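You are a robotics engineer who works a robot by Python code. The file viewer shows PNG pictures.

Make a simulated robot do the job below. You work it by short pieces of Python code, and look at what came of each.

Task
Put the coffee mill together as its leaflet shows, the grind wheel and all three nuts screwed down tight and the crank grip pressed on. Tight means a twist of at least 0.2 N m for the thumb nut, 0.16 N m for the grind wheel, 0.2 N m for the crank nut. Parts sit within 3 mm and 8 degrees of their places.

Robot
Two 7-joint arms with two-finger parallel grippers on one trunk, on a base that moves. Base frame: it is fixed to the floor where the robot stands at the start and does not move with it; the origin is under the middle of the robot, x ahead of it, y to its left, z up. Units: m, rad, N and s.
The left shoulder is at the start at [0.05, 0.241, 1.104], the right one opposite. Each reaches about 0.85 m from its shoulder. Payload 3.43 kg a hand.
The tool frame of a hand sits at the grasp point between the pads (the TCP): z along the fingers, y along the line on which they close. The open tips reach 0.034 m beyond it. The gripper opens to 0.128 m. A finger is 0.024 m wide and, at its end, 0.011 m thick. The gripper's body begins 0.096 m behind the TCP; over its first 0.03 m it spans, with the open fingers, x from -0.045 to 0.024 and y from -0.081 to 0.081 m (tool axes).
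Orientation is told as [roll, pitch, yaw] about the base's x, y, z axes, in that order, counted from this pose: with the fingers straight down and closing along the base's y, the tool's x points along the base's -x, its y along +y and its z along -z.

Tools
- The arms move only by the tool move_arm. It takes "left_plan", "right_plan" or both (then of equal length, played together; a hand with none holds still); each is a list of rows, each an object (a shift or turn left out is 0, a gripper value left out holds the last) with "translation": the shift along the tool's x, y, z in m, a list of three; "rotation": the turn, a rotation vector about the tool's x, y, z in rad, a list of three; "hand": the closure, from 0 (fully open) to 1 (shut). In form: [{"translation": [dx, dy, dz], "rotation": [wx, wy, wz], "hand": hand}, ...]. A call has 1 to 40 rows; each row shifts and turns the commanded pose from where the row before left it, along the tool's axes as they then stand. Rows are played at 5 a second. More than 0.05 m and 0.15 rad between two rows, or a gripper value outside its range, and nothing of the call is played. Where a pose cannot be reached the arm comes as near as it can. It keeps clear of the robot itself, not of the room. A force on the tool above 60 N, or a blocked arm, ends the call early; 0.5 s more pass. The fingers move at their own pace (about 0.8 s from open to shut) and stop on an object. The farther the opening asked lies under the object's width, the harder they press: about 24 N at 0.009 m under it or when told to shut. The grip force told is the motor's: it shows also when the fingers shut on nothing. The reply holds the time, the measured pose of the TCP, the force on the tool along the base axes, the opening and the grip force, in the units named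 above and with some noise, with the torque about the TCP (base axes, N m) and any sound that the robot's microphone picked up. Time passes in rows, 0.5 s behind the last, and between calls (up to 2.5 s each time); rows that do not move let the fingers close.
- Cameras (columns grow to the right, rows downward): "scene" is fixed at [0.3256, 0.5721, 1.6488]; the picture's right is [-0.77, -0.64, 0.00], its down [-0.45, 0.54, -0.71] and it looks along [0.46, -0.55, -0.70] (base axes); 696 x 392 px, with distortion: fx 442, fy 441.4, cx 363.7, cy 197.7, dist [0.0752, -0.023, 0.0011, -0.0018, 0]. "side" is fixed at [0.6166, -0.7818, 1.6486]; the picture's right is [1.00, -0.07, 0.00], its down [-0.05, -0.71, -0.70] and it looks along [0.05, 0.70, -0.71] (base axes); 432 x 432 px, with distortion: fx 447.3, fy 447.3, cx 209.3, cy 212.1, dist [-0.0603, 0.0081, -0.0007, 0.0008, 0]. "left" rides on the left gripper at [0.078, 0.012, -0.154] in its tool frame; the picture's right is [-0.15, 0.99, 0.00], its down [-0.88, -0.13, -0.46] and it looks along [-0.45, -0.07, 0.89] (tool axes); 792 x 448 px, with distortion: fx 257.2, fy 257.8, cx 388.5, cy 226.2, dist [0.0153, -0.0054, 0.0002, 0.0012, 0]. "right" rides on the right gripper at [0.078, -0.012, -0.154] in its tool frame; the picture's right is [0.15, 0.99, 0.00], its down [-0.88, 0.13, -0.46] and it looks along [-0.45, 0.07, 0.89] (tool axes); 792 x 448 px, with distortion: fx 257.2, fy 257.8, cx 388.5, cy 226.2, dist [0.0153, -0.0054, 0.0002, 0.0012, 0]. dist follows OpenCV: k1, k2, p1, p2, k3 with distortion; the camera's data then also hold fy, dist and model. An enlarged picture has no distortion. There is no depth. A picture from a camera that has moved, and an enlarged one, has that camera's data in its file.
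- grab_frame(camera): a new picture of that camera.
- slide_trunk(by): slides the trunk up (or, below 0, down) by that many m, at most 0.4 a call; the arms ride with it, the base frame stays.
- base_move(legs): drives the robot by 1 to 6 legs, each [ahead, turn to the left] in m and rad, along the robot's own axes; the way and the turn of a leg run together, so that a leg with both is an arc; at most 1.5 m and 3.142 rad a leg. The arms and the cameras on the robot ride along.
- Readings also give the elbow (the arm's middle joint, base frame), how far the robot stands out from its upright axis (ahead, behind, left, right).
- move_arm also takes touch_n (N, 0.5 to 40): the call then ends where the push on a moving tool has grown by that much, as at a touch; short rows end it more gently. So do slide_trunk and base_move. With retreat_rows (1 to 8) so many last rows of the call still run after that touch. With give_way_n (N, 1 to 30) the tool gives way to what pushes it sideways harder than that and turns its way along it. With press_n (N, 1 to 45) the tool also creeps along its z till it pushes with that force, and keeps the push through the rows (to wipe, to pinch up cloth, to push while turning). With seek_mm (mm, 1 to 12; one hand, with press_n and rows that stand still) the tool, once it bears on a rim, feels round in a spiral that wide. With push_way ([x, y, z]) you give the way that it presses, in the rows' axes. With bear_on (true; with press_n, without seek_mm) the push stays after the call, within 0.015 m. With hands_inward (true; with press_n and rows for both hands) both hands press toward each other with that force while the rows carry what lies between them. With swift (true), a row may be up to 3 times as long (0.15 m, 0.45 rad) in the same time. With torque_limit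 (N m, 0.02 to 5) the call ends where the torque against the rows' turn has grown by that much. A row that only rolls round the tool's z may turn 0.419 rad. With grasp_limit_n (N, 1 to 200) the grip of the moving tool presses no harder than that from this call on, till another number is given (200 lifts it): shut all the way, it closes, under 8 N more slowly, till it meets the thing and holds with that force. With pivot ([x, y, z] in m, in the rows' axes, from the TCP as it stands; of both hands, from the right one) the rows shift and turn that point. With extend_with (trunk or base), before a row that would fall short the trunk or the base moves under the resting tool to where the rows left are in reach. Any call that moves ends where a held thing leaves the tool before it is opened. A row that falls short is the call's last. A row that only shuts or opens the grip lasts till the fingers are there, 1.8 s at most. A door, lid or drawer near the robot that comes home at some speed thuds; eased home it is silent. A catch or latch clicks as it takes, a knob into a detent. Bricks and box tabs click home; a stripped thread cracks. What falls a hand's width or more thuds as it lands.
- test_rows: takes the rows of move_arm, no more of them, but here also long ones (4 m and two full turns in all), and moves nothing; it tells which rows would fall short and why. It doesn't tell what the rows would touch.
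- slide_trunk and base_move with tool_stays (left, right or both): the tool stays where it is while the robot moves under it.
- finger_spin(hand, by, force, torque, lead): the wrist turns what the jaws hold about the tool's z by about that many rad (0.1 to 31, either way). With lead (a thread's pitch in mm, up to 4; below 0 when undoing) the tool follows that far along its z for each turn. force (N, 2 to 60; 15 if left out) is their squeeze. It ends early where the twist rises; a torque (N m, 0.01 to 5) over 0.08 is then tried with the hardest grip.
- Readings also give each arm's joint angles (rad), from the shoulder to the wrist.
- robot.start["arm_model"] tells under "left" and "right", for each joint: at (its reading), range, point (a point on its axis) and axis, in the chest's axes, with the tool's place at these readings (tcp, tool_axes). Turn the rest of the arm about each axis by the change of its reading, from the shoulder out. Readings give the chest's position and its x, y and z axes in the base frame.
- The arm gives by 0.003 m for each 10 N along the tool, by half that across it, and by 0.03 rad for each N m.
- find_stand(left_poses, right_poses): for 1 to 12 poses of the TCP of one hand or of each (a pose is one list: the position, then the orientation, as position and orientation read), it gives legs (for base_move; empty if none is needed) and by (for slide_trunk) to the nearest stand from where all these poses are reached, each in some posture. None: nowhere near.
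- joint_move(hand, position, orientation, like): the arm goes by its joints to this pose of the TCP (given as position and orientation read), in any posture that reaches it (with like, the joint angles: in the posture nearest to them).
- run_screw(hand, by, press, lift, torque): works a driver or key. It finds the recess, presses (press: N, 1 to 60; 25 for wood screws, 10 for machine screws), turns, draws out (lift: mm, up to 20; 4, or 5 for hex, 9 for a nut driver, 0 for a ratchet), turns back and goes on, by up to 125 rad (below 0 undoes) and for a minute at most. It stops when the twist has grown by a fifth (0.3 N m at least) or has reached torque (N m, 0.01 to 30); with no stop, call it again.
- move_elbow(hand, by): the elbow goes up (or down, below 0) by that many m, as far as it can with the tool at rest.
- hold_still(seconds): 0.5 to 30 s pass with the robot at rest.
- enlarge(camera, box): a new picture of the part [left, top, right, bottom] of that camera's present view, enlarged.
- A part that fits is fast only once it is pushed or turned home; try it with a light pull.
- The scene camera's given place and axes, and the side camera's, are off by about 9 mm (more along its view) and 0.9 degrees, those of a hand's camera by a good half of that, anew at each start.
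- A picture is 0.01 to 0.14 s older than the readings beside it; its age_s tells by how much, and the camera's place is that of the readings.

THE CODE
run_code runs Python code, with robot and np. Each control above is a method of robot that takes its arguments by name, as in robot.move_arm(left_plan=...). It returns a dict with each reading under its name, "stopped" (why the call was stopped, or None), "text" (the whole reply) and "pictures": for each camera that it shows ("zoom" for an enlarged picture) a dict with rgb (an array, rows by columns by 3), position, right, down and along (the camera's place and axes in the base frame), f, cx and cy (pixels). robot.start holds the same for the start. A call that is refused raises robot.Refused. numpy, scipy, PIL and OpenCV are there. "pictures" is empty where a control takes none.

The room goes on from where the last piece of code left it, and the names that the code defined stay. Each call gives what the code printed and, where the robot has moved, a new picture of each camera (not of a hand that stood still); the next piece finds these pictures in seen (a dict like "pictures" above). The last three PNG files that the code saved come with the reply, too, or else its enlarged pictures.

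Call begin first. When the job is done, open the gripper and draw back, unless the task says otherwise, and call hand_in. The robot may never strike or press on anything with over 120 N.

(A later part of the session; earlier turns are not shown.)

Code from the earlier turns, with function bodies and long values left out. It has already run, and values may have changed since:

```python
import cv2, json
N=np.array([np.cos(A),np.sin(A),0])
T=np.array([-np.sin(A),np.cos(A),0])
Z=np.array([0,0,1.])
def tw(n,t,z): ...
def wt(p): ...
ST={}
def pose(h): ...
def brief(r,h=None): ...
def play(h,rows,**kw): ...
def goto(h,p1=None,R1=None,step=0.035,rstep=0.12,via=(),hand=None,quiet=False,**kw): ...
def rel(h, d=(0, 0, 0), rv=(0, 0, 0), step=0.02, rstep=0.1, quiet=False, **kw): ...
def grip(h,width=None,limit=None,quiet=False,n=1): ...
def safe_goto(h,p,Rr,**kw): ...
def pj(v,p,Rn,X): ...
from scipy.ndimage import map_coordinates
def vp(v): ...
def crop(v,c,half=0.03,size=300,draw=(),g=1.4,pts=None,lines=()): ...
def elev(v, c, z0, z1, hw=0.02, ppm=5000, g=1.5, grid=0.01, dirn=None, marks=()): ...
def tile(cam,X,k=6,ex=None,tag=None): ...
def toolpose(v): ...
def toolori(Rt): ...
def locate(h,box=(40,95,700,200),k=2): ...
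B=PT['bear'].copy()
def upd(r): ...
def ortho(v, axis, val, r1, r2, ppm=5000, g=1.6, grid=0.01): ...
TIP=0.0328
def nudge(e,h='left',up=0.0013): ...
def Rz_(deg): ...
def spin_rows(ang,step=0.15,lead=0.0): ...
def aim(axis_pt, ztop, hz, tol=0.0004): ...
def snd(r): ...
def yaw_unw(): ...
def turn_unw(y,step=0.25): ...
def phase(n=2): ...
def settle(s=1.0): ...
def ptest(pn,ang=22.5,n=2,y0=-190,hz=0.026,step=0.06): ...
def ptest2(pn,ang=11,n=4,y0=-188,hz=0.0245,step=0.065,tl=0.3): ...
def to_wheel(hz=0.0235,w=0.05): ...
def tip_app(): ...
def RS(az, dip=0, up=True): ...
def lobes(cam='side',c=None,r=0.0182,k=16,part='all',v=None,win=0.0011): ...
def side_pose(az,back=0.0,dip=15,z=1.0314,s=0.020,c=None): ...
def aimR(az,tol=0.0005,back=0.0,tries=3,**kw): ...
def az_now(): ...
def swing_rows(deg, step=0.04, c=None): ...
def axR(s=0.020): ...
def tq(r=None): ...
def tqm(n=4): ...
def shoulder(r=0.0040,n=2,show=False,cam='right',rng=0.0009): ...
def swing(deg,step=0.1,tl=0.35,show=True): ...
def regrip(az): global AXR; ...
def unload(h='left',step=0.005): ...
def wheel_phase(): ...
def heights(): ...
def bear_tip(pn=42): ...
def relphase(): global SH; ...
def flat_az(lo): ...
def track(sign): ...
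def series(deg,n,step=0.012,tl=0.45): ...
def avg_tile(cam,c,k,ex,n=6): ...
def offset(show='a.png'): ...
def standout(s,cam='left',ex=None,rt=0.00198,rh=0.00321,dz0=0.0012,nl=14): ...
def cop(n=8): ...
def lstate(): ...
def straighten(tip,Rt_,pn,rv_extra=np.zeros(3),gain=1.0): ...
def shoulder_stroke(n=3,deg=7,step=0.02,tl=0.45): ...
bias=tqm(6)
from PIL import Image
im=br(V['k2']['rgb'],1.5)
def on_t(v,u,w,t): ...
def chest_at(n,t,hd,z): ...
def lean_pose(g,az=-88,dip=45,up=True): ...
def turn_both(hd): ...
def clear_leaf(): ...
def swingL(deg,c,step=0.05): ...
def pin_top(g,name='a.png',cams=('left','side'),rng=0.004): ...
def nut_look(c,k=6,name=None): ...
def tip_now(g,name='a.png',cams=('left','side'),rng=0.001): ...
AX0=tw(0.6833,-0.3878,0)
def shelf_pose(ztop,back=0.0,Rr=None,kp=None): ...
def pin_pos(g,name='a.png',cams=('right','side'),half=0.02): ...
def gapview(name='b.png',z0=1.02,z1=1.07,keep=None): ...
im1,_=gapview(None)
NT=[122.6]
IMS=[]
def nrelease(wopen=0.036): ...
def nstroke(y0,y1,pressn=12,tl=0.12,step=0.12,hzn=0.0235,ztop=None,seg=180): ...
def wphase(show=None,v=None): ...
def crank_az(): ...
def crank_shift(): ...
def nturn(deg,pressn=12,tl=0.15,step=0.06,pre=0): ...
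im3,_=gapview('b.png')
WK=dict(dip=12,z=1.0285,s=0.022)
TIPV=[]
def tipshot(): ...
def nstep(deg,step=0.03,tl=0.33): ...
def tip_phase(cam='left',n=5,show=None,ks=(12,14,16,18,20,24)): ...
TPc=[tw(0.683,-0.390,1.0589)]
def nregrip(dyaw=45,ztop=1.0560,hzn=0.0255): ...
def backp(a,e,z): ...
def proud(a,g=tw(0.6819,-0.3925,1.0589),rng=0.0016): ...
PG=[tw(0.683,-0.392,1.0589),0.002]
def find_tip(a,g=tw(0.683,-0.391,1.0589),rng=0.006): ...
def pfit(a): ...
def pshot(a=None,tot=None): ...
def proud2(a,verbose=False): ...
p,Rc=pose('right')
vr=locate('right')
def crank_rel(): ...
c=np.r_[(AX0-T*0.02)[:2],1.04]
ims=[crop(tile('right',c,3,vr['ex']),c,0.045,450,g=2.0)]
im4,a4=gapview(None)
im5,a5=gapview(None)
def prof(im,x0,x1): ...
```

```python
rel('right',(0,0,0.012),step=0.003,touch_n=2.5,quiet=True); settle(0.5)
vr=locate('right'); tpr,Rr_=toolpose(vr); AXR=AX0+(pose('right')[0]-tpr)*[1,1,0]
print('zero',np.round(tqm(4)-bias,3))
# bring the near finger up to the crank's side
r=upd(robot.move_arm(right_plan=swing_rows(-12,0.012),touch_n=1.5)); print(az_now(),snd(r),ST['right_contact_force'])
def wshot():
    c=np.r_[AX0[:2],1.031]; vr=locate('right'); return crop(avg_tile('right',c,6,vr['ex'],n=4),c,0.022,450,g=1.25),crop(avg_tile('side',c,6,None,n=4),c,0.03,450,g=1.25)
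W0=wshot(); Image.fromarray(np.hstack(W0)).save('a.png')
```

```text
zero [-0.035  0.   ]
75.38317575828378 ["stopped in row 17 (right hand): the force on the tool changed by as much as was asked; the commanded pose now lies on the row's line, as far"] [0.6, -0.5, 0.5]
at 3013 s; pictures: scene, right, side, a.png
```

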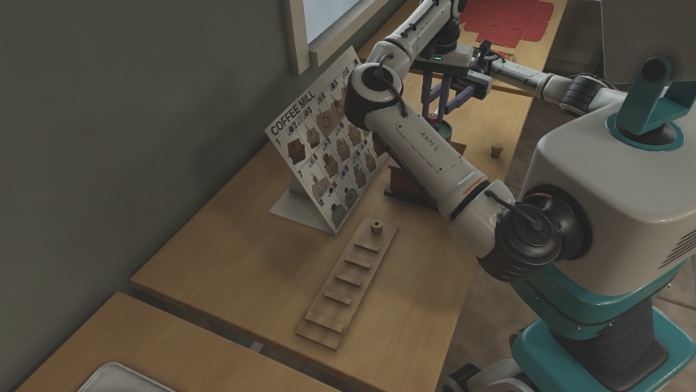

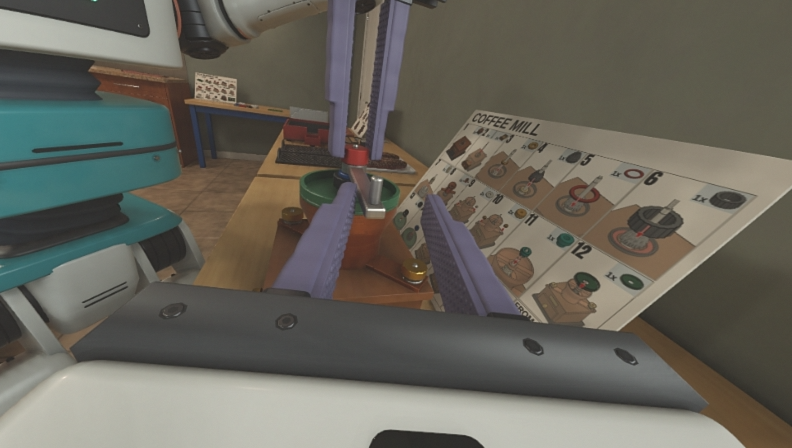

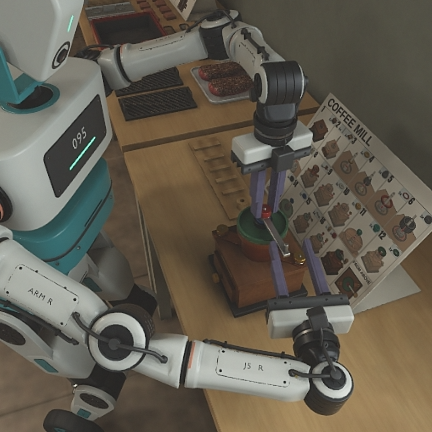

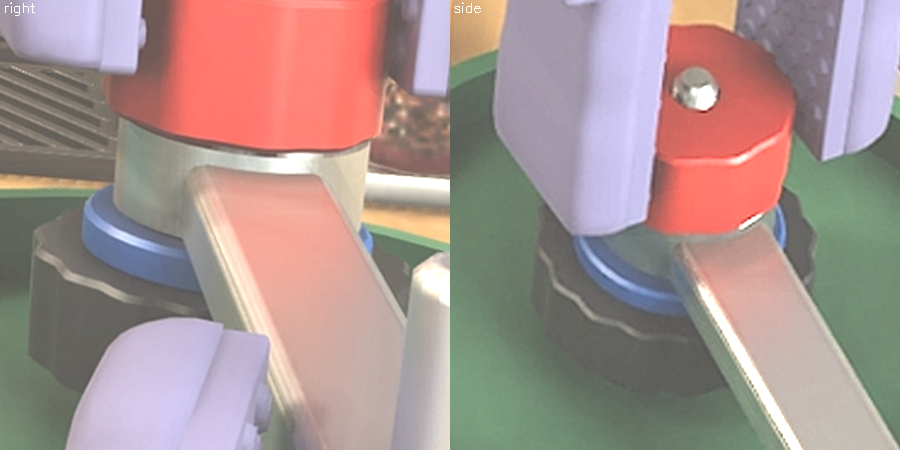

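```python
r=upd(robot.move_arm(left_plan=[{}]*8,press_n=28,bear_on=True)); settle(0.5); print(ST['left_mean force'],pose('left')[0][2]-TIP,snd(r)); W1=wshot()
for k in range(3):
    r=upd(robot.move_arm(right_plan=swing_rows(-3,0.008),torque_limit=0.7)); t=np.array(tq(r))-bias; t2=tqm(1)-bias
    print('az %.1f R %.2f %.2f L %.2f %.2f'%(az_now(),t[0],t2[0],t[1],t2[1]),'FR',ST['right_mean force'],'FL',ST['left_mean force'],'w',ST['left_width'],'tips %.4f'%(pose('left')[0][2]-TIP),[s[:50] for s in snd(r)])
    if r['stopped'] or pose('left')[0][2]-TIP<1.043: break
W2=wshot(); unload(); Image.fromarray(np.vstack([np.hstack([W0[1],W1[1],W2[1]]),np.hstack([W0[0],W1[0],W2[0]])])).save('a.png')
```

```text
[-0.36, -0.52, 26.4] 1.046 []
az 77.9 R 0.08 -0.06 L 0.01 0.01 FR [-0.11, 0.19, 0.27] FL [-0.14, -0.41, 27.65] w 0.0239 tips 1.0470 []
az 77.8 R 0.04 -0.05 L 0.01 -0.04 FR [0.02, -0.04, 0.18] FL [0.11, -0.25, 27.12] w 0.0239 tips 1.0470 []
az 78.8 R 0.03 0.02 L 0.03 0.04 FR [-0.15, -0.2, -0.03] FL [-0.57, -0.16, 27.18] w 0.0239 tips 1.0470 []
unloaded [0.15, -1.66, 0.18]
at 3026 s; pictures: scene, right, side, a.png
```

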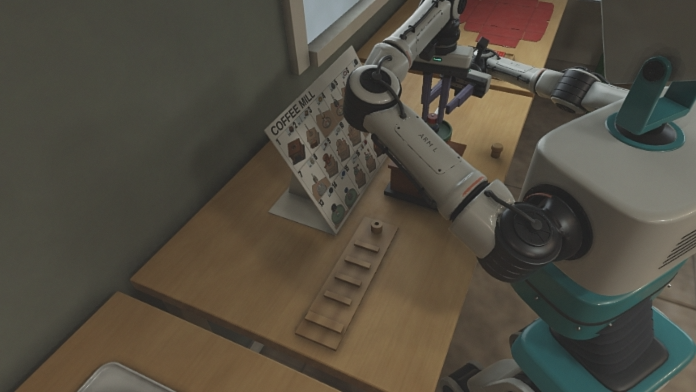

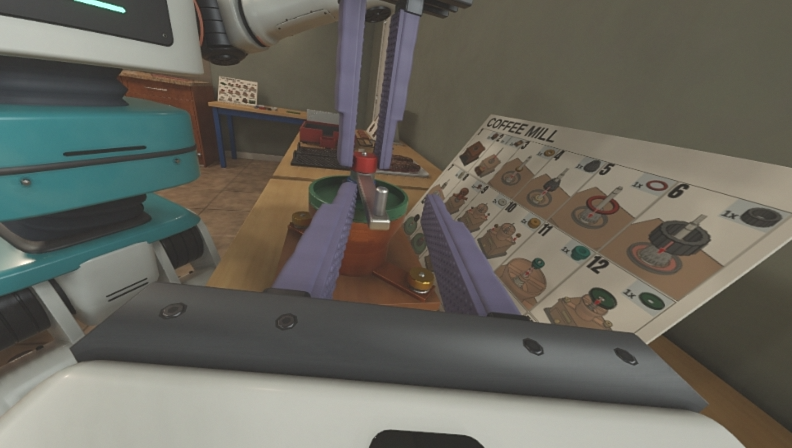

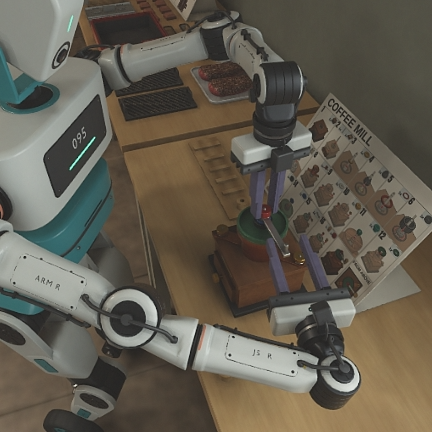

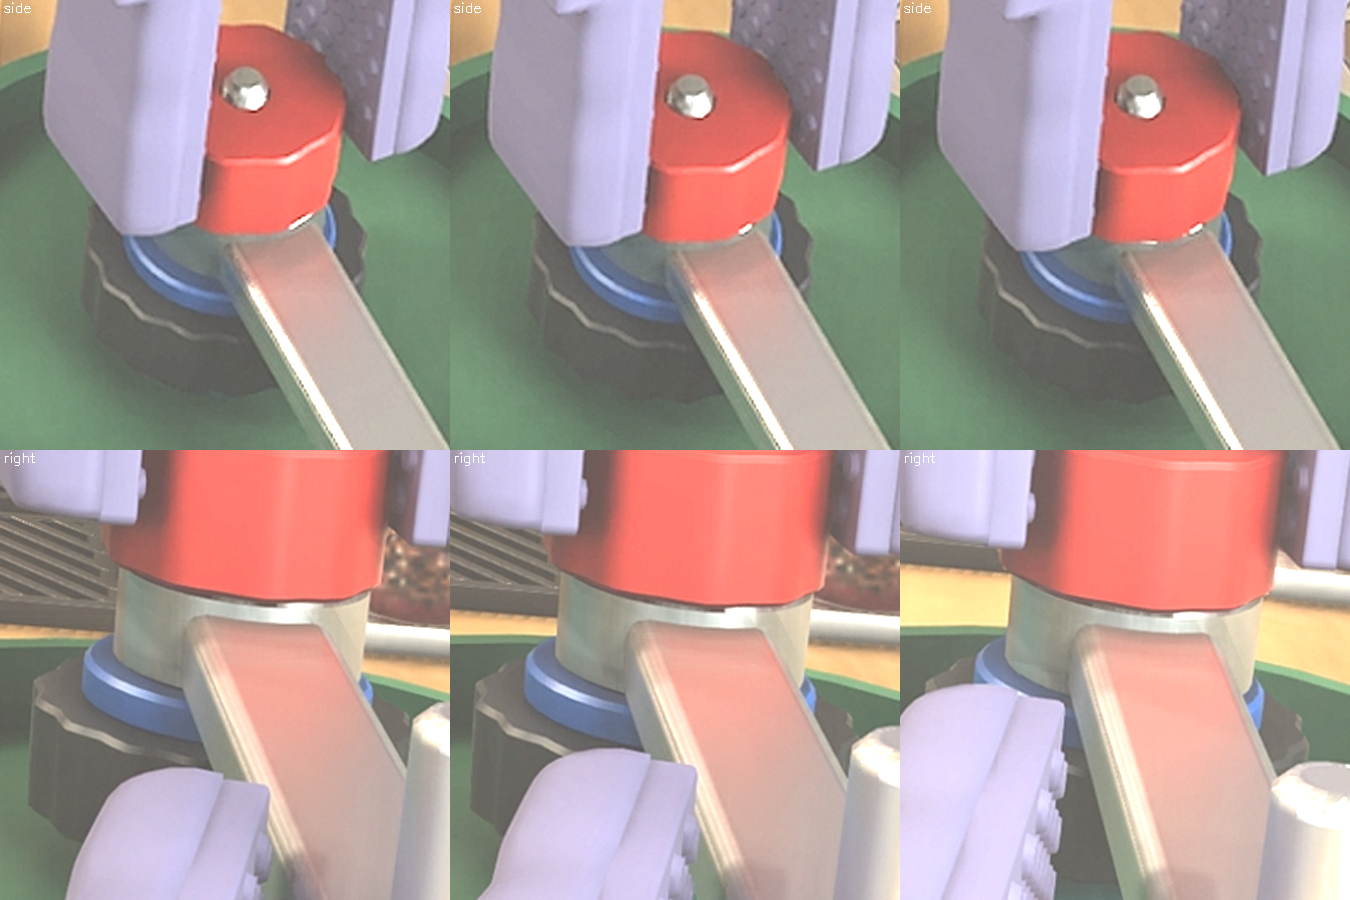

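```python
p,Rc=pose('right'); print(wt(p),toolori(Rc))
r=upd(robot.move_arm(right_plan=[{'translation':(Rc.T@tw(-0.012,0,0)).tolist(),'rotation':(Rc.T@(-Z*0.09)).tolist()}]*2,touch_n=3)); settle(0.5); brief(ST,'right')
r=goto('right',*shelf_pose(1.040,0.0),step=0.005,touch_n=3); settle(0.5)
r=goto('right',*shelf_pose(1.0323,0.0),step=0.005,touch_n=3); settle(0.8)
def gv2():
    vr=locate('right'); a=avg_tile('right',np.r_[AX0[:2],1.04],6,vr['ex'],n=4); a['rgb']=(a['rgb']*0.5).astype(np.uint8); return elev(a,AX0+Z*1.045,1.02,1.07,hw=0.03,ppm=12000,grid=0.005)
r=upd(robot.move_arm(left_plan=[{}]*8,press_n=25,bear_on=True)); settle(0.5); g1=gv2(); print(ST['left_mean force'])
unload(); grip('left',0.034,n=2,quiet=True); settle(1.0); g2=gv2()
Image.fromarray(np.hstack([cv2.resize(u[120:600,130:400],None,fx=1.6,fy=1.6,interpolation=cv2.INTER_CUBIC) for u in (IMS[-1],im5,g1,g2)])).save('b.png')
```

```text
[ 0.6892 -0.4909  1.0376] [ -68.7    89.95 -169.82]
right ntz [ 0.6655 -0.4908  1.0366] ori [ 64.3  89.8 -47.2] F [0.1, 0.36, -0.07] w 0.0505 g 0.1 q [ 1.    0.45 -0.8   1.   -0.7   1.48 -1.48]
right ntz [ 0.6734 -0.5001  1.0262] ori [ -53.2   89.8 -168.4] F [1.0, -0.4, 0.1] w 0.0505 g 0.0 q [ 0.98  0.46 -0.8   1.   -0.71  1.44 -1.49]
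  >> right joints allow a turn about the tool's z of: [4.887, -1.571]
right ntz [ 0.6756 -0.4999  1.0211] ori [ -47.2   89.8 -162.3] F [-0.8, 0.5, 0.1] w 0.0505 g 0.1 q [ 0.98  0.45 -0.8   0.99 -0.71  1.44 -1.51]
  >> right joints allow a turn about the tool's z of: [4.887, -1.571]
[0.6, 0.51, 24.12]
unloaded [-0.12, -0.61, 0.07]
at 3041 s; pictures: scene, right, left, side, b.png
```

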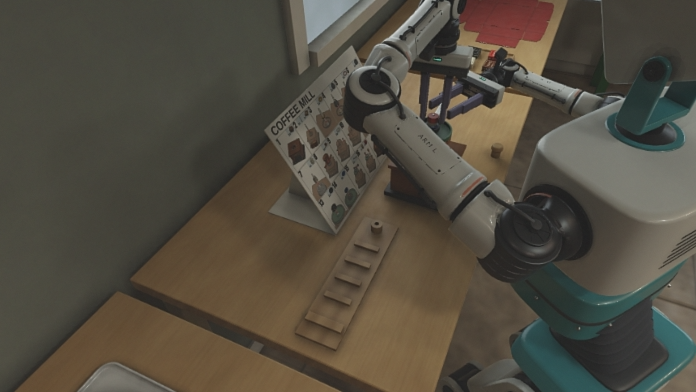

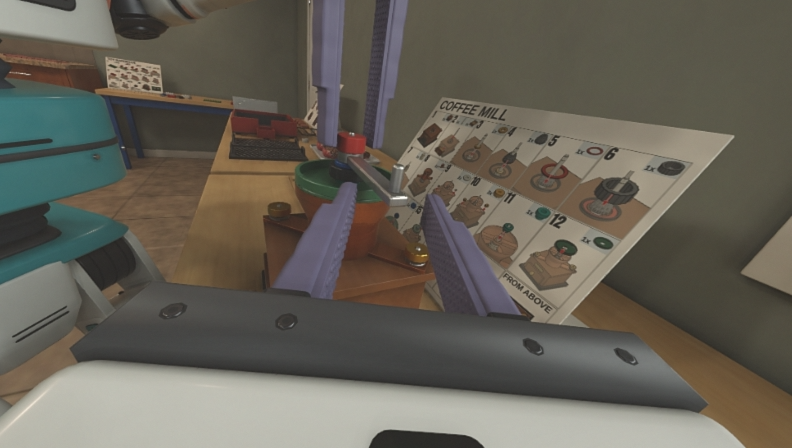

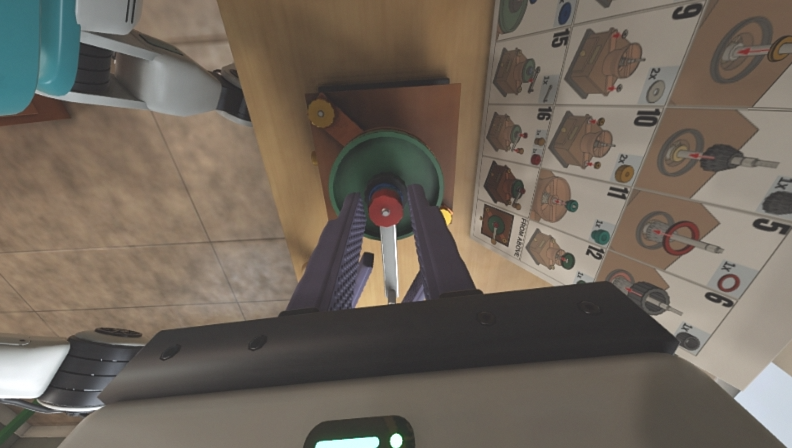

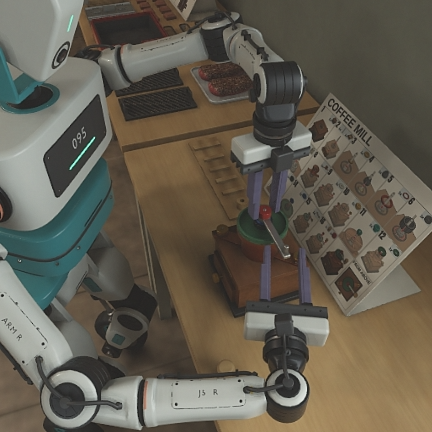

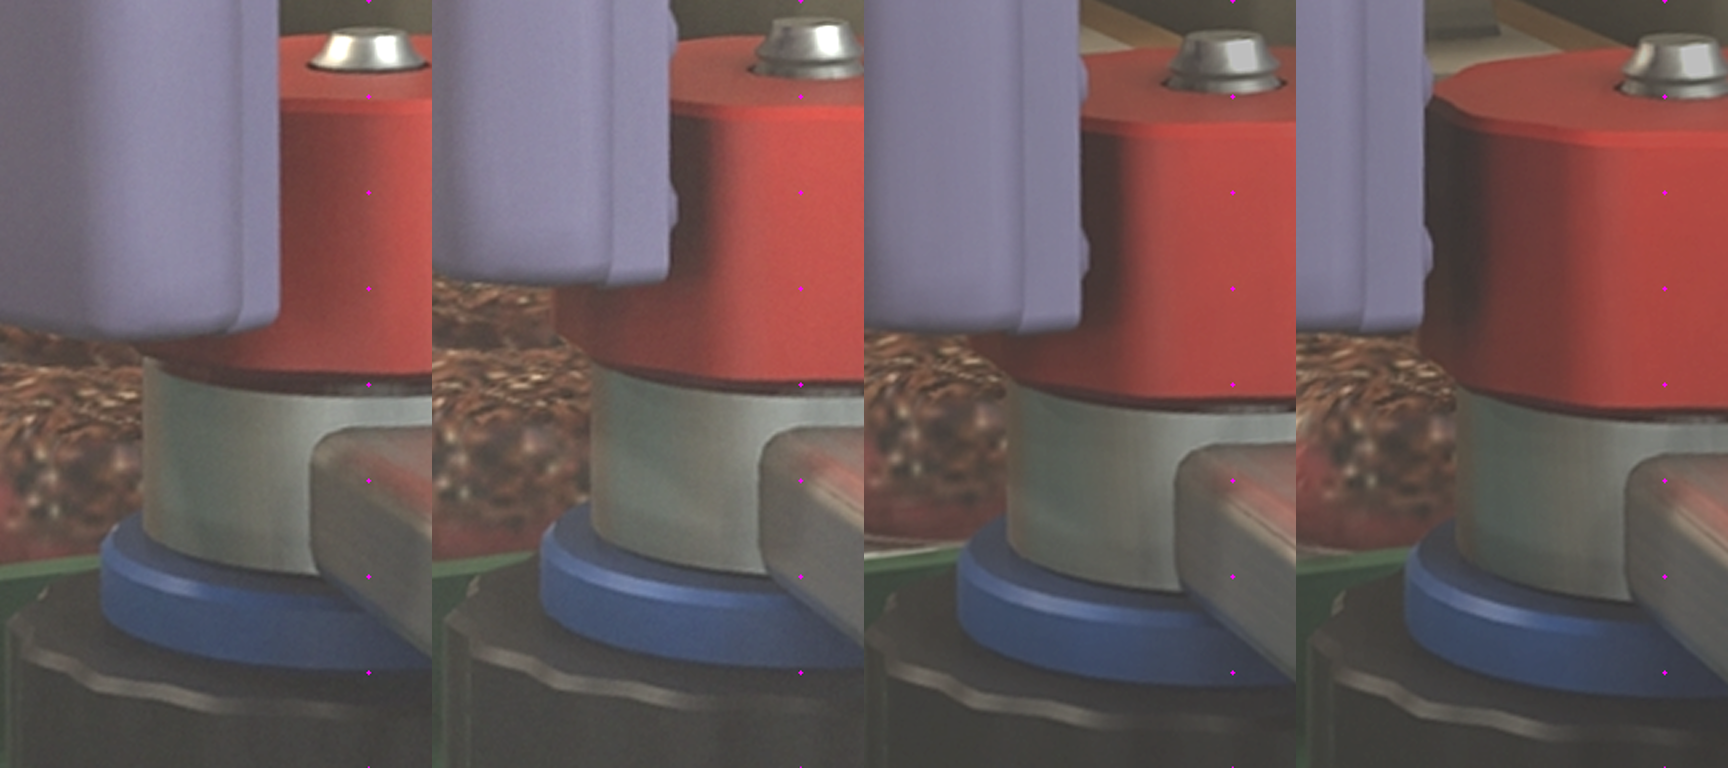

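```python
ks=list(globals().keys())
for k in ks:
    v=globals()[k]
    if isinstance(v,np.ndarray) and v.shape==(3,) and v.dtype==float and np.hypot(*(v-B)[:2])<0.004 and 1.01<v[2]<1.07: print(k,wt(v))
    elif isinstance(v,list) and 2<len(v)<200 and all(isinstance(x,(tuple,float,np.floating)) for x in v) and k not in('NLOG','PR','tots','tws'): print(k,len(v),str(v)[:400])
```

```text
ds 6 [np.float64(0.6106532055498465), np.float64(0.6109881063130278), np.float64(0.6058253834527034), np.float64(0.5545361188924287), np.float64(0.3633163672996967), np.float64(0.22762933310692263)]
ls 12 [(array([ 0.766 , -0.0924,  1.0159]), array([ 0.7429, -0.0988,  1.0158])), (array([ 0.766 , -0.0924,  1.0159]), array([ 0.7659, -0.0925,  1.0359])), (array([ 0.7429, -0.0988,  1.0158]), array([ 0.7428, -0.0989,  1.0358])), (array([ 0.769 , -0.1031,  1.0159]), array([ 0.7458, -0.1094,  1.0158])), (array([ 0.769 , -0.1031,  1.0159]), array([ 0.7689, -0.1031,  1.0359])), (array([ 0.7458, -0.1094,  1.
SB [ 0.6834 -0.3879  1.0591]
c1 [ 0.6826 -0.3903  1.0657]
tip [ 0.6819 -0.3875  1.0284]
tipa [ 0.6829 -0.3878  1.0588]
HF 4 [(array([0., 0., 0.]), 0.00812, 'all', None), (array([0., 0., 0.]), 0.04695, 'near', None), (array([-0.0848,  0.    , -0.063 ]), 0.00375, 'all', None), (array([ 0.0848,  0.    , -0.063 ]), 0.00375, 'all', ['side'])]
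tipn [ 0.6822 -0.3864  1.0608]
cc [ 0.6824 -0.3893  1.029 ]
tgt [ 0.6832 -0.3879  1.0591]
way 3 [(array([0.7786, 0.11  , 1.1   ]), array([[-0.8226,  0.5686,  0.    ],
       [ 0.5686,  0.8226,  0.    ],
       [ 0.    ,  0.    , -1.    ]])), (array([0.8038, 0.2829, 1.03  ]), array([[-0.9089,  0.4171,  0.    ],
       [ 0.4171,  0.9089,  0.    ],
       [ 0.    ,  0.    , -1.    ]])), (array([0.8896, 0.3479, 0.98  ]), array([[-0.9089,  0.4171,  0.    ],
       [ 0.4171,  0.9089,  0.    ],
   
c_ [ 0.683  -0.39    1.0589]
CB [ 0.683  -0.3877  1.0166]
cw [ 0.6833 -0.3878  1.0285]
TS 5 [({'position': array([ 0.8381, -0.1961,  1.2101]), 'right': array([-0.0495, -0.9987, -0.0015]), 'down': array([-0.8885,  0.0433,  0.4568]), 'along': array([-0.4562,  0.0238, -0.8896]), 'f': 1544.2, 'cx': 417.2, 'cy': 278.5, 'age_s': 0.079, 'rgb': array([[[ 71,  54,  48],
        [ 69,  53,  47],
        [ 68,  54,  46],
        ...,
        [107,  76,  60],
        [106,  76,  59],
        [105,  
via 3 [(array([ 0.7631, -0.0601,  1.125 ]), array([[-0.3478,  0.9376,  0.    ],
       [ 0.9376,  0.3478,  0.    ],
       [ 0.    ,  0.    , -1.    ]])), (array([0.7594, 0.1048, 1.08  ]), array([[-0.8691,  0.4947,  0.    ],
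       [ 0.4947,  0.8691,  0.    ],
       [ 0.    ,  0.    , -1.    ]])), (array([0.7312, 0.1696, 1.    ]), array([[-1.    , -0.0061,  0.    ],
       [-0.0061,  1.    ,  0.    ],

LOG 6 [(0.0, np.float64(-0.18594513644281135), np.float64(-0.07750000000000001)), (0.5, np.float64(-0.12646160268132095), np.float64(-0.07750000000000001)), (0.29999999999999893, np.float64(-0.17580399574234404), np.float64(-0.0875)), (0.3000000000000007, np.float64(-0.24505830656801703), np.float64(-0.0975)), (-0.3999999999999986, np.float64(-0.10027044621045152), np.float64(-0.07750000000000001)), (-0
cbw [ 0.6839 -0.3877  1.0326]
chub [ 0.6828 -0.3905  1.0454]
TP1 [ 0.683  -0.3905  1.0591]
AXv [ 0.6838 -0.3878  1.0282]
cnut [ 0.6833 -0.3878  1.0562]
R_OUT 3 [13.4, 0.8, 1.7]
ct [ 0.6828 -0.3893  1.0589]
at 3041 s; pictures: none, as the robot has not moved
```

```python
import glob
fs=sorted(glob.glob('*_zoom.png'),key=lambda f:int(f.split('_')[0])); print(len(fs),fs[:2],fs[-2:])
im=Image.open(fs[-1]); print(im.size,im.info)
```

```text
0 [] []
Traceback (most recent call last):
  File "code267", line 3, in <module>
    im=Image.open(fs[-1]); print(im.size,im.info)
                  ~~^^^^
IndexError: list index out of range
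at 3041 s; pictures: none, as the robot has not moved
```

```python
rel('right',(0,0,-0.007),step=0.003,quiet=True)
TPc[0]=tw(0.683,-0.3902,1.0589); nregrip(0,ztop=1.0559,hzn=0.0255)
e=wt(AX0-TPc[0]); nudge(np.array([e[0],e[1]]),up=0.0002); turn_unw(yaw_unw()-30,step=0.08); settle(0.5); print(ST['left_mean force'])
vr=locate('right'); tpr,Rr_=toolpose(vr); AXR=AX0+(pose('right')[0]-tpr)*[1,1,0]
r=upd(robot.move_arm(right_plan=swing_rows(30,0.05),touch_n=4)); brief(r,'right')
r=rel('right',(0,0,0.018),step=0.003,touch_n=3); settle(0.5); print(az_now())
r=upd(robot.move_arm(right_plan=swing_rows(-9,0.02),touch_n=3)); print(az_now(),snd(r),ST['right_contact_force'])
```

```text
[ 0.6831 -0.3907  1.0589] r [1.95] good 1 / 1 [0.88]
regrip yaw -85 w 0.0241 [0.0, 0.23, -0.23] [-0.02, 0.0, 0.06]
[-1.14, -0.78, 0.14]
right ntz [ 0.6211 -0.4813  1.0147] ori [-111.1   89.7  103.6] F [-0.4, 0.4, 0.0] w 0.0505 g 0.1 q [ 0.5   0.86 -0.68  1.88 -0.81  0.55 -1.32]
  >> right joints allow a turn about the tool's z of: [5.76, -1.92]
right ntz [ 0.6201 -0.4814  1.0317] ori [-116.1   89.6   98.7] F [0.1, 0.2, 0.0] w 0.0505 g 0.1 q [ 0.54  0.88 -0.69  1.91 -0.82  0.54 -1.26]
  >> right joints allow a turn about the tool's z of: [5.76, -1.92]
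34.92102643296457
44.318026384427455 [] [-2.4, 1.7, -0.5]
at 3057 s; pictures: scene, right, left, side, 5676_zoom.png, 5683_zoom.png, 5684_zoom.png
```

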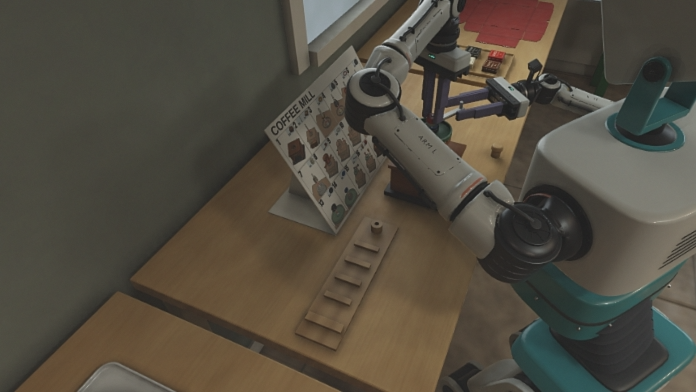

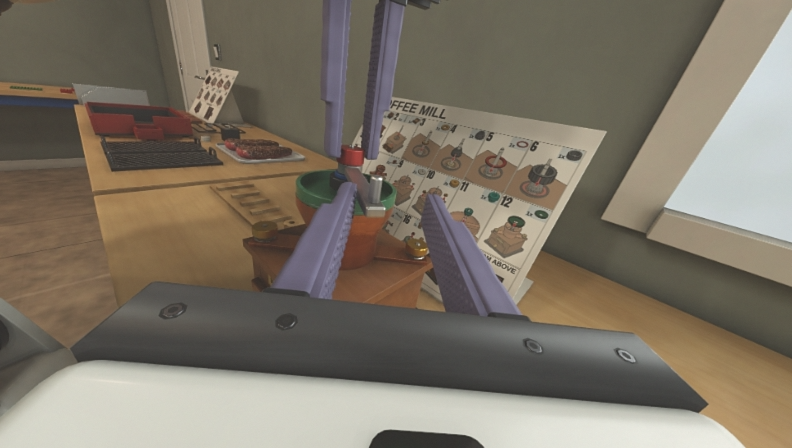

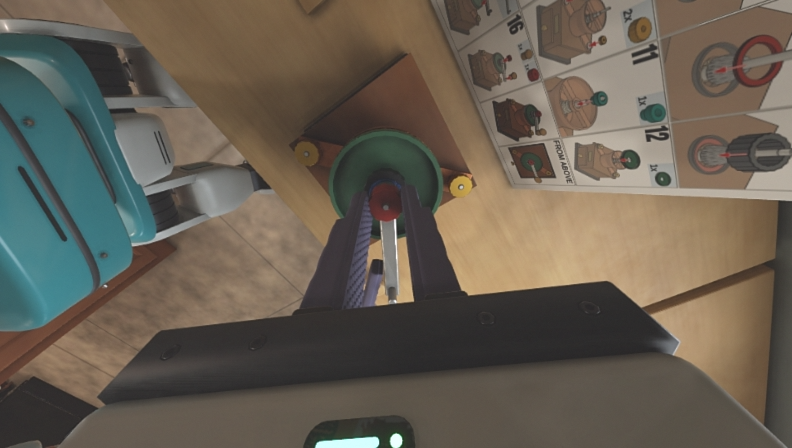

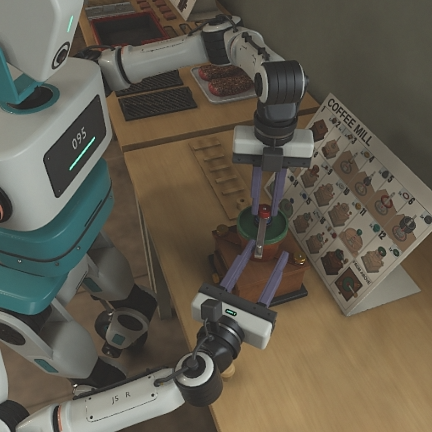

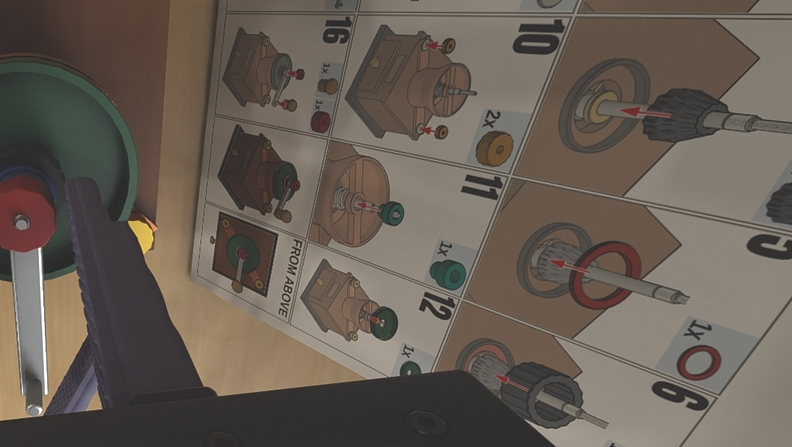

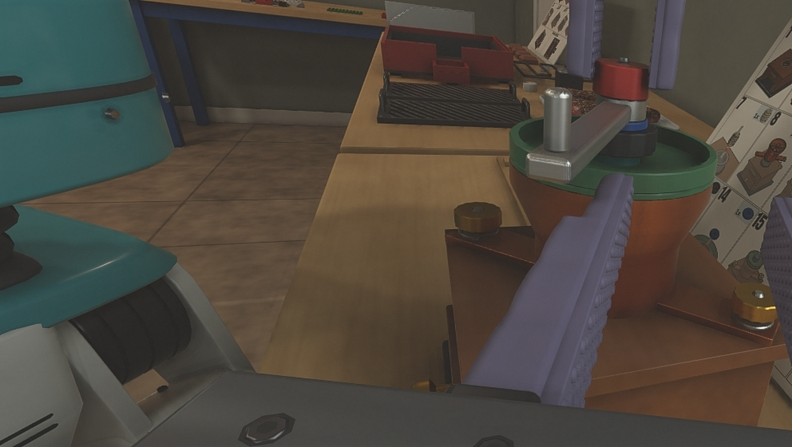

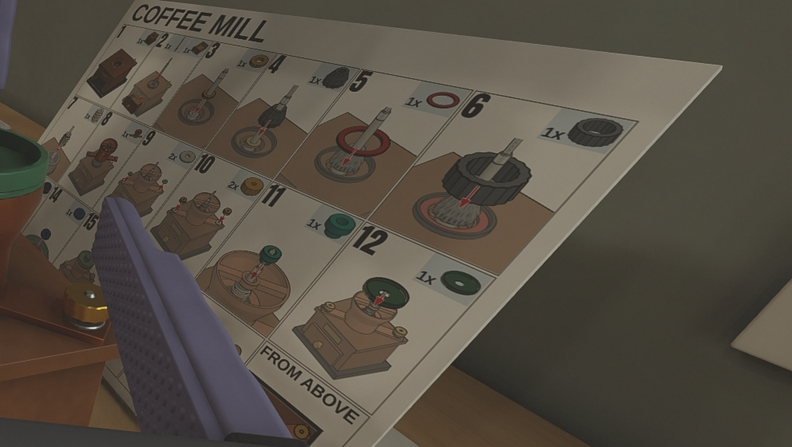

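```python
def sshot(): 
    c=np.r_[AX0[:2],1.031]; return avg_tile('side',c,6,None,n=5)
r=upd(robot.move_arm(left_plan=[{}]*8,press_n=28,bear_on=True)); settle(0.5); print(ST['left_mean force'],pose('left')[0][2]-TIP,snd(r)); S0=sshot(); SS=[S0]
for k in range(3):
    r=upd(robot.move_arm(right_plan=swing_rows(-3.5,0.008),torque_limit=0.7)); t=np.array(tq(r))-bias; t2=tqm(1)-bias
    print('az %.1f R %.2f %.2f L %.2f %.2f'%(az_now(),t[0],t2[0],t[1],t2[1]),'FR',ST['right_mean force'],'FL',ST['left_mean force'],'w',ST['left_width'],'tips %.4f'%(pose('left')[0][2]-TIP),[s[:50] for s in snd(r)]); SS.append(sshot())
    if r['stopped'] or pose('left')[0][2]-TIP<1.042: break
unload(); c=np.r_[AX0[:2],1.031]; Image.fromarray(np.hstack([crop(u,c,0.028,450,g=1.25) for u in SS])).save('a.png')
```

```text
[-0.07, -0.35, 25.26] 1.0447 []
az 47.8 R -0.23 -0.18 L -0.21 -0.20 FR [-2.83, 1.23, -0.24] FL [1.8, -1.06, 26.52] w 0.0244 tips 1.0427 []
az 51.0 R -0.20 -0.29 L -0.33 -0.24 FR [-4.32, 0.18, 0.69] FL [3.04, -0.47, 27.54] w 0.0245 tips 1.0422 []
az 54.9 R -0.33 -0.40 L -0.29 -0.30 FR [-4.75, 0.05, 1.15] FL [2.93, -1.21, 26.26] w 0.0245 tips 1.0418 []
unloaded [1.52, -2.4, 1.39]
at 3072 s; pictures: scene, right, left, side, a.png
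```

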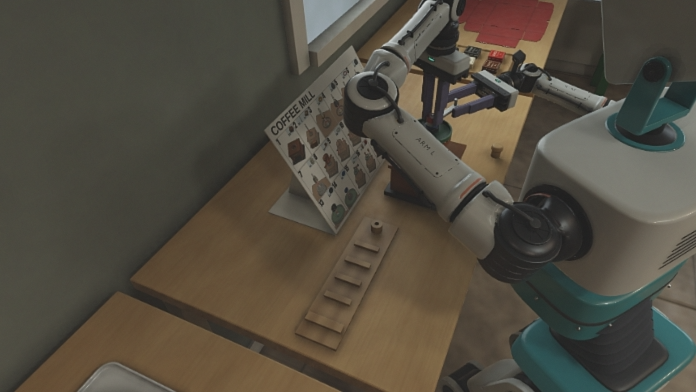

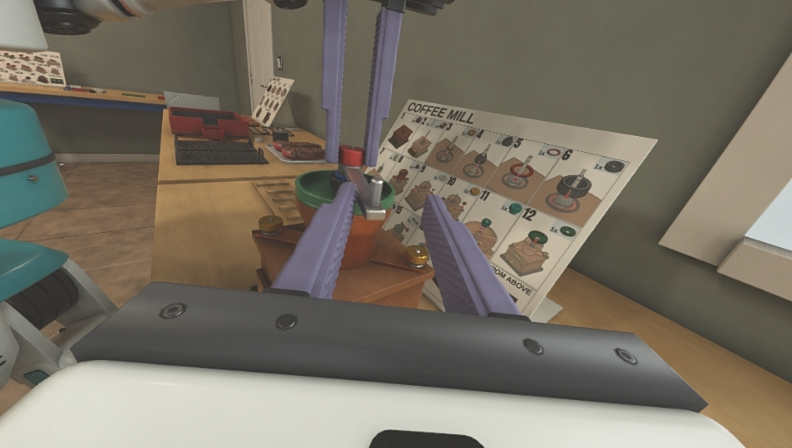

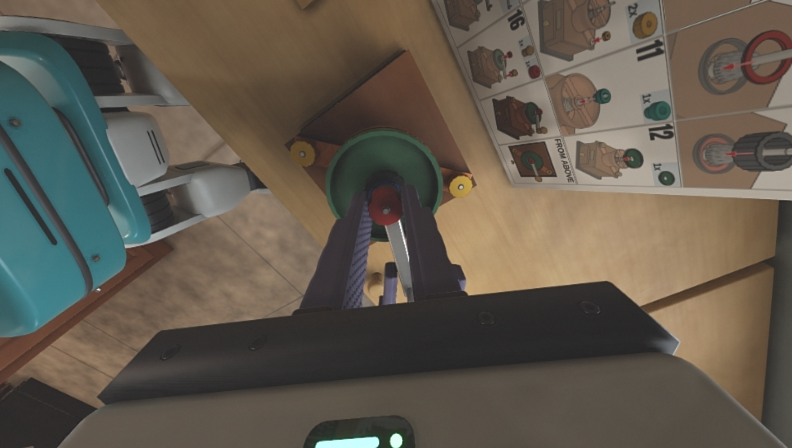

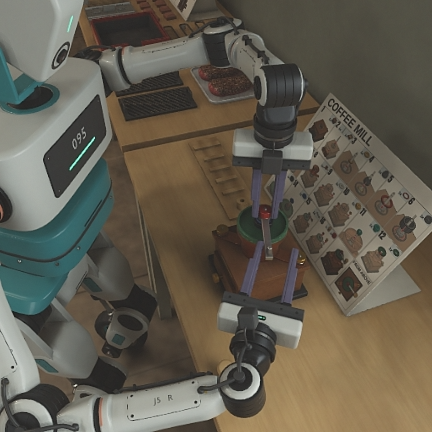

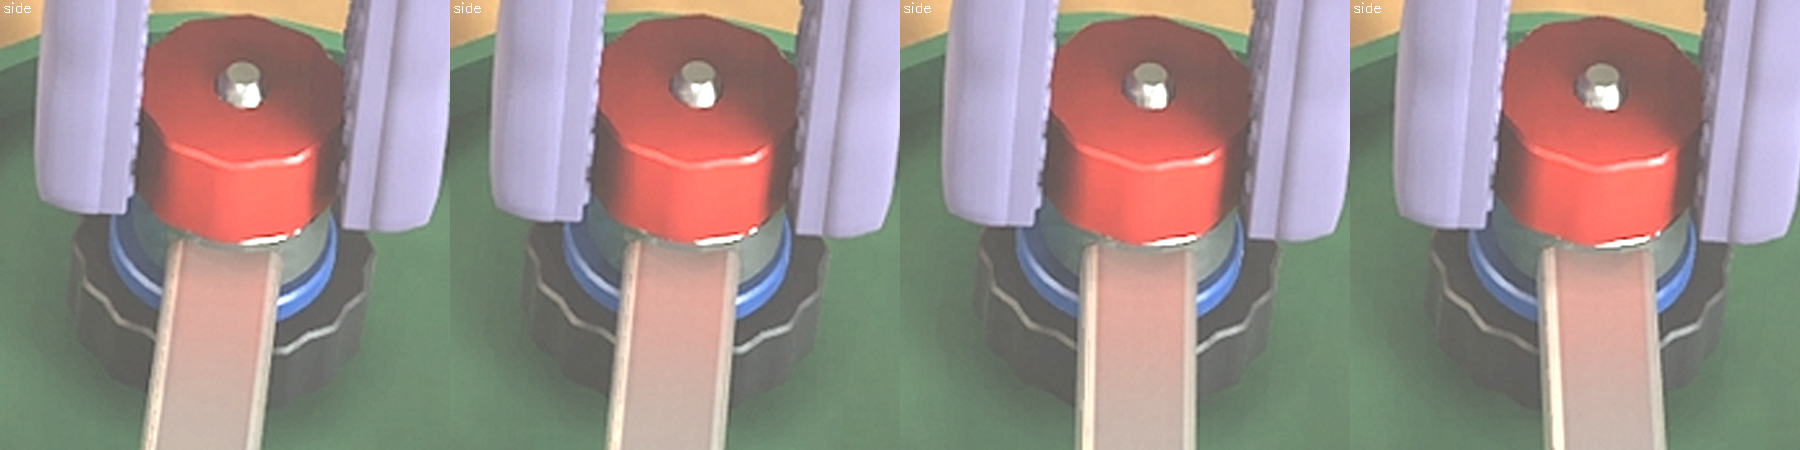

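```python
NT[0]+=8
r=upd(robot.move_arm(right_plan=swing_rows(4,0.03))); r=upd(robot.move_arm(right_plan=[{'translation':[0,0,-0.012]}]*5,touch_n=4)); brief(r,'right')
ya=yaw_unw(); r=play('left',spin_rows(np.radians(-135),0.1),touch_n=5); print(ya,yaw_unw(),snd(r),r['left_contact_force'])
grip('left',0.036,n=1,quiet=True); rel('left',(0,0,0.008),quiet=True); turn_unw(yaw_unw()-90); settle(0.5)
vl=locate('left'); a=tile('left',np.r_[AX0[:2],1.05],2,vl['ex']); Image.fromarray(ortho(a,'z',1.040,(-0.30,-0.44),(0.63,0.80),ppm=4000,g=1.7)).save('a.png')
```

```text
right ntz [ 0.6095 -0.542   1.0331] ori [-150.6   90.    79.8] F [0.1, 0.0, -0.5] w 0.0506 g 0.1 q [ 0.7   0.78 -0.64  1.46 -0.67  1.14 -1.41]
  >> right joints allow a turn about the tool's z of: [5.236, -1.745]
-114.93006479373706 20.116087518597958 [] [-0.8, 0.7, 4.0]
at 3085 s; pictures: scene, right, left, side, a.png
```

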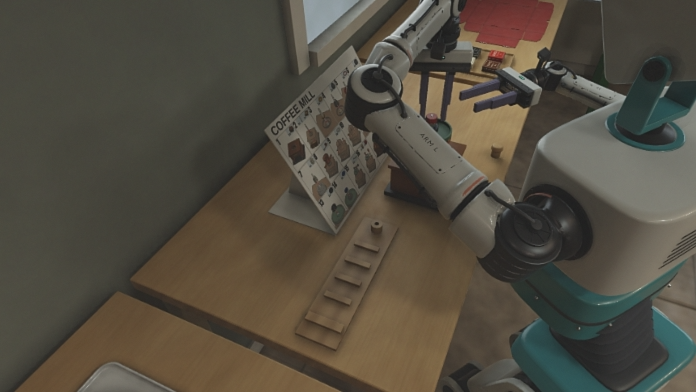

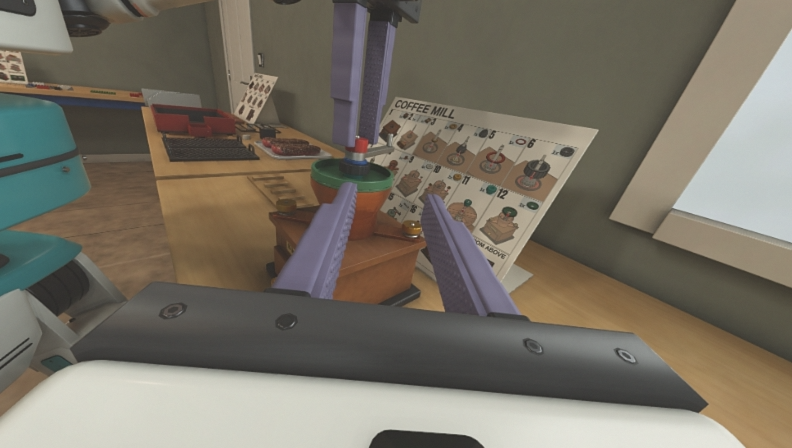

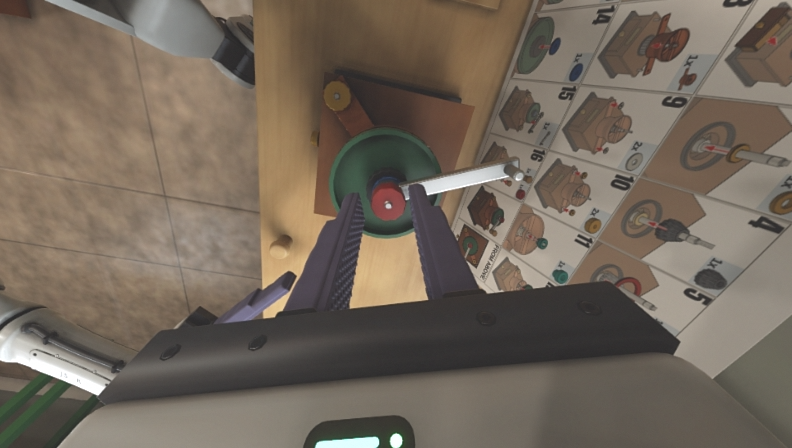

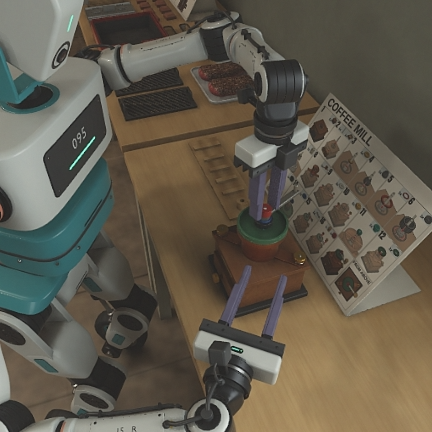

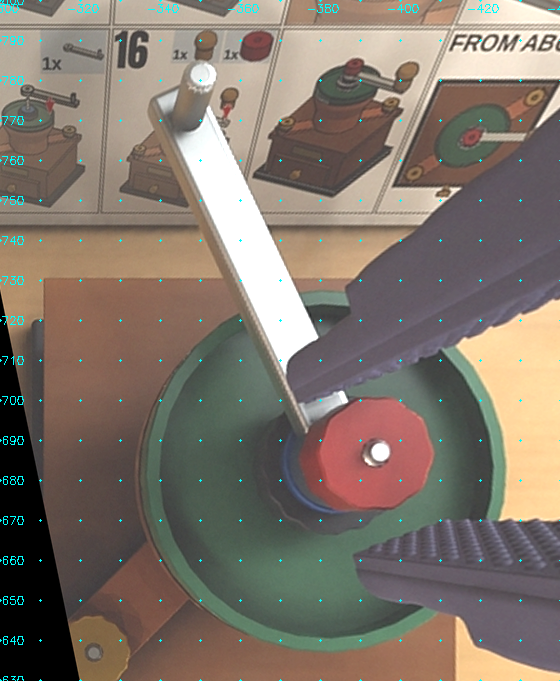

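```python
TPc[0]=AX0+tw(0.0022,0.001,1.0589); nregrip(0,ztop=1.0556,hzn=0.0255)
e=wt(AX0-TPc[0]); nudge(np.array([e[0],e[1]]),up=0.0002); TPc[0]=AX0+Z*1.0589; print(ST['left_mean force'])
WK=dict(dip=12,z=1.0282,s=0.022)
safe_goto('right',*side_pose(70,0.09,**WK),hand=1-0.048/0.128,quiet=True)
r=safe_goto('right',*side_pose(70,0.02,**WK),step=0.008,touch_n=3.5,quiet=True); settle(0.5); print(r['stopped'],aimR(70,back=0.02,**WK))
r=safe_goto('right',*side_pose(70,0.0,**WK),step=0.003,touch_n=3.5,quiet=True); settle(0.5); print(r['stopped'],aimR(70,back=0.0,**WK),az_now())
p,Rc=pose('right'); AXR=p+Rc[:,2]*WK['s']
grip('right',None,limit=40,n=2); print(ST['left_mean force'],np.round(tqm(3)-bias,3))
```

```text
[ 0.6856 -0.3871  1.0589] r [1.95] good 1 / 1 [0.97]
regrip yaw -70 w 0.0242 [0.27, 0.33, 0.09] [-0.13, 0.16, 0.22]
[1.55, 0.76, -0.27]
None [-0.38 -0.03 -0.45]
None [-0.45 -0.37  0.03] 69.94778308446321
right ntz [ 0.6749 -0.41    1.0336] ori [  -1.3   77.9 -111.9] F [-0.88, -2.12, 0.22] w 0.0354 g 23.8 q [ 1.02  0.45 -0.89  1.31 -0.9   1.27 -1.26]
  >> right joints allow a turn about the tool's z of: [5.061, -1.745]
[1.71, 2.03, -0.08] [-0.157 -0.172]
at 3107 s; pictures: scene, right, left, side, 5777_zoom.png, 5782_zoom.png, 5783_zoom.png
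```

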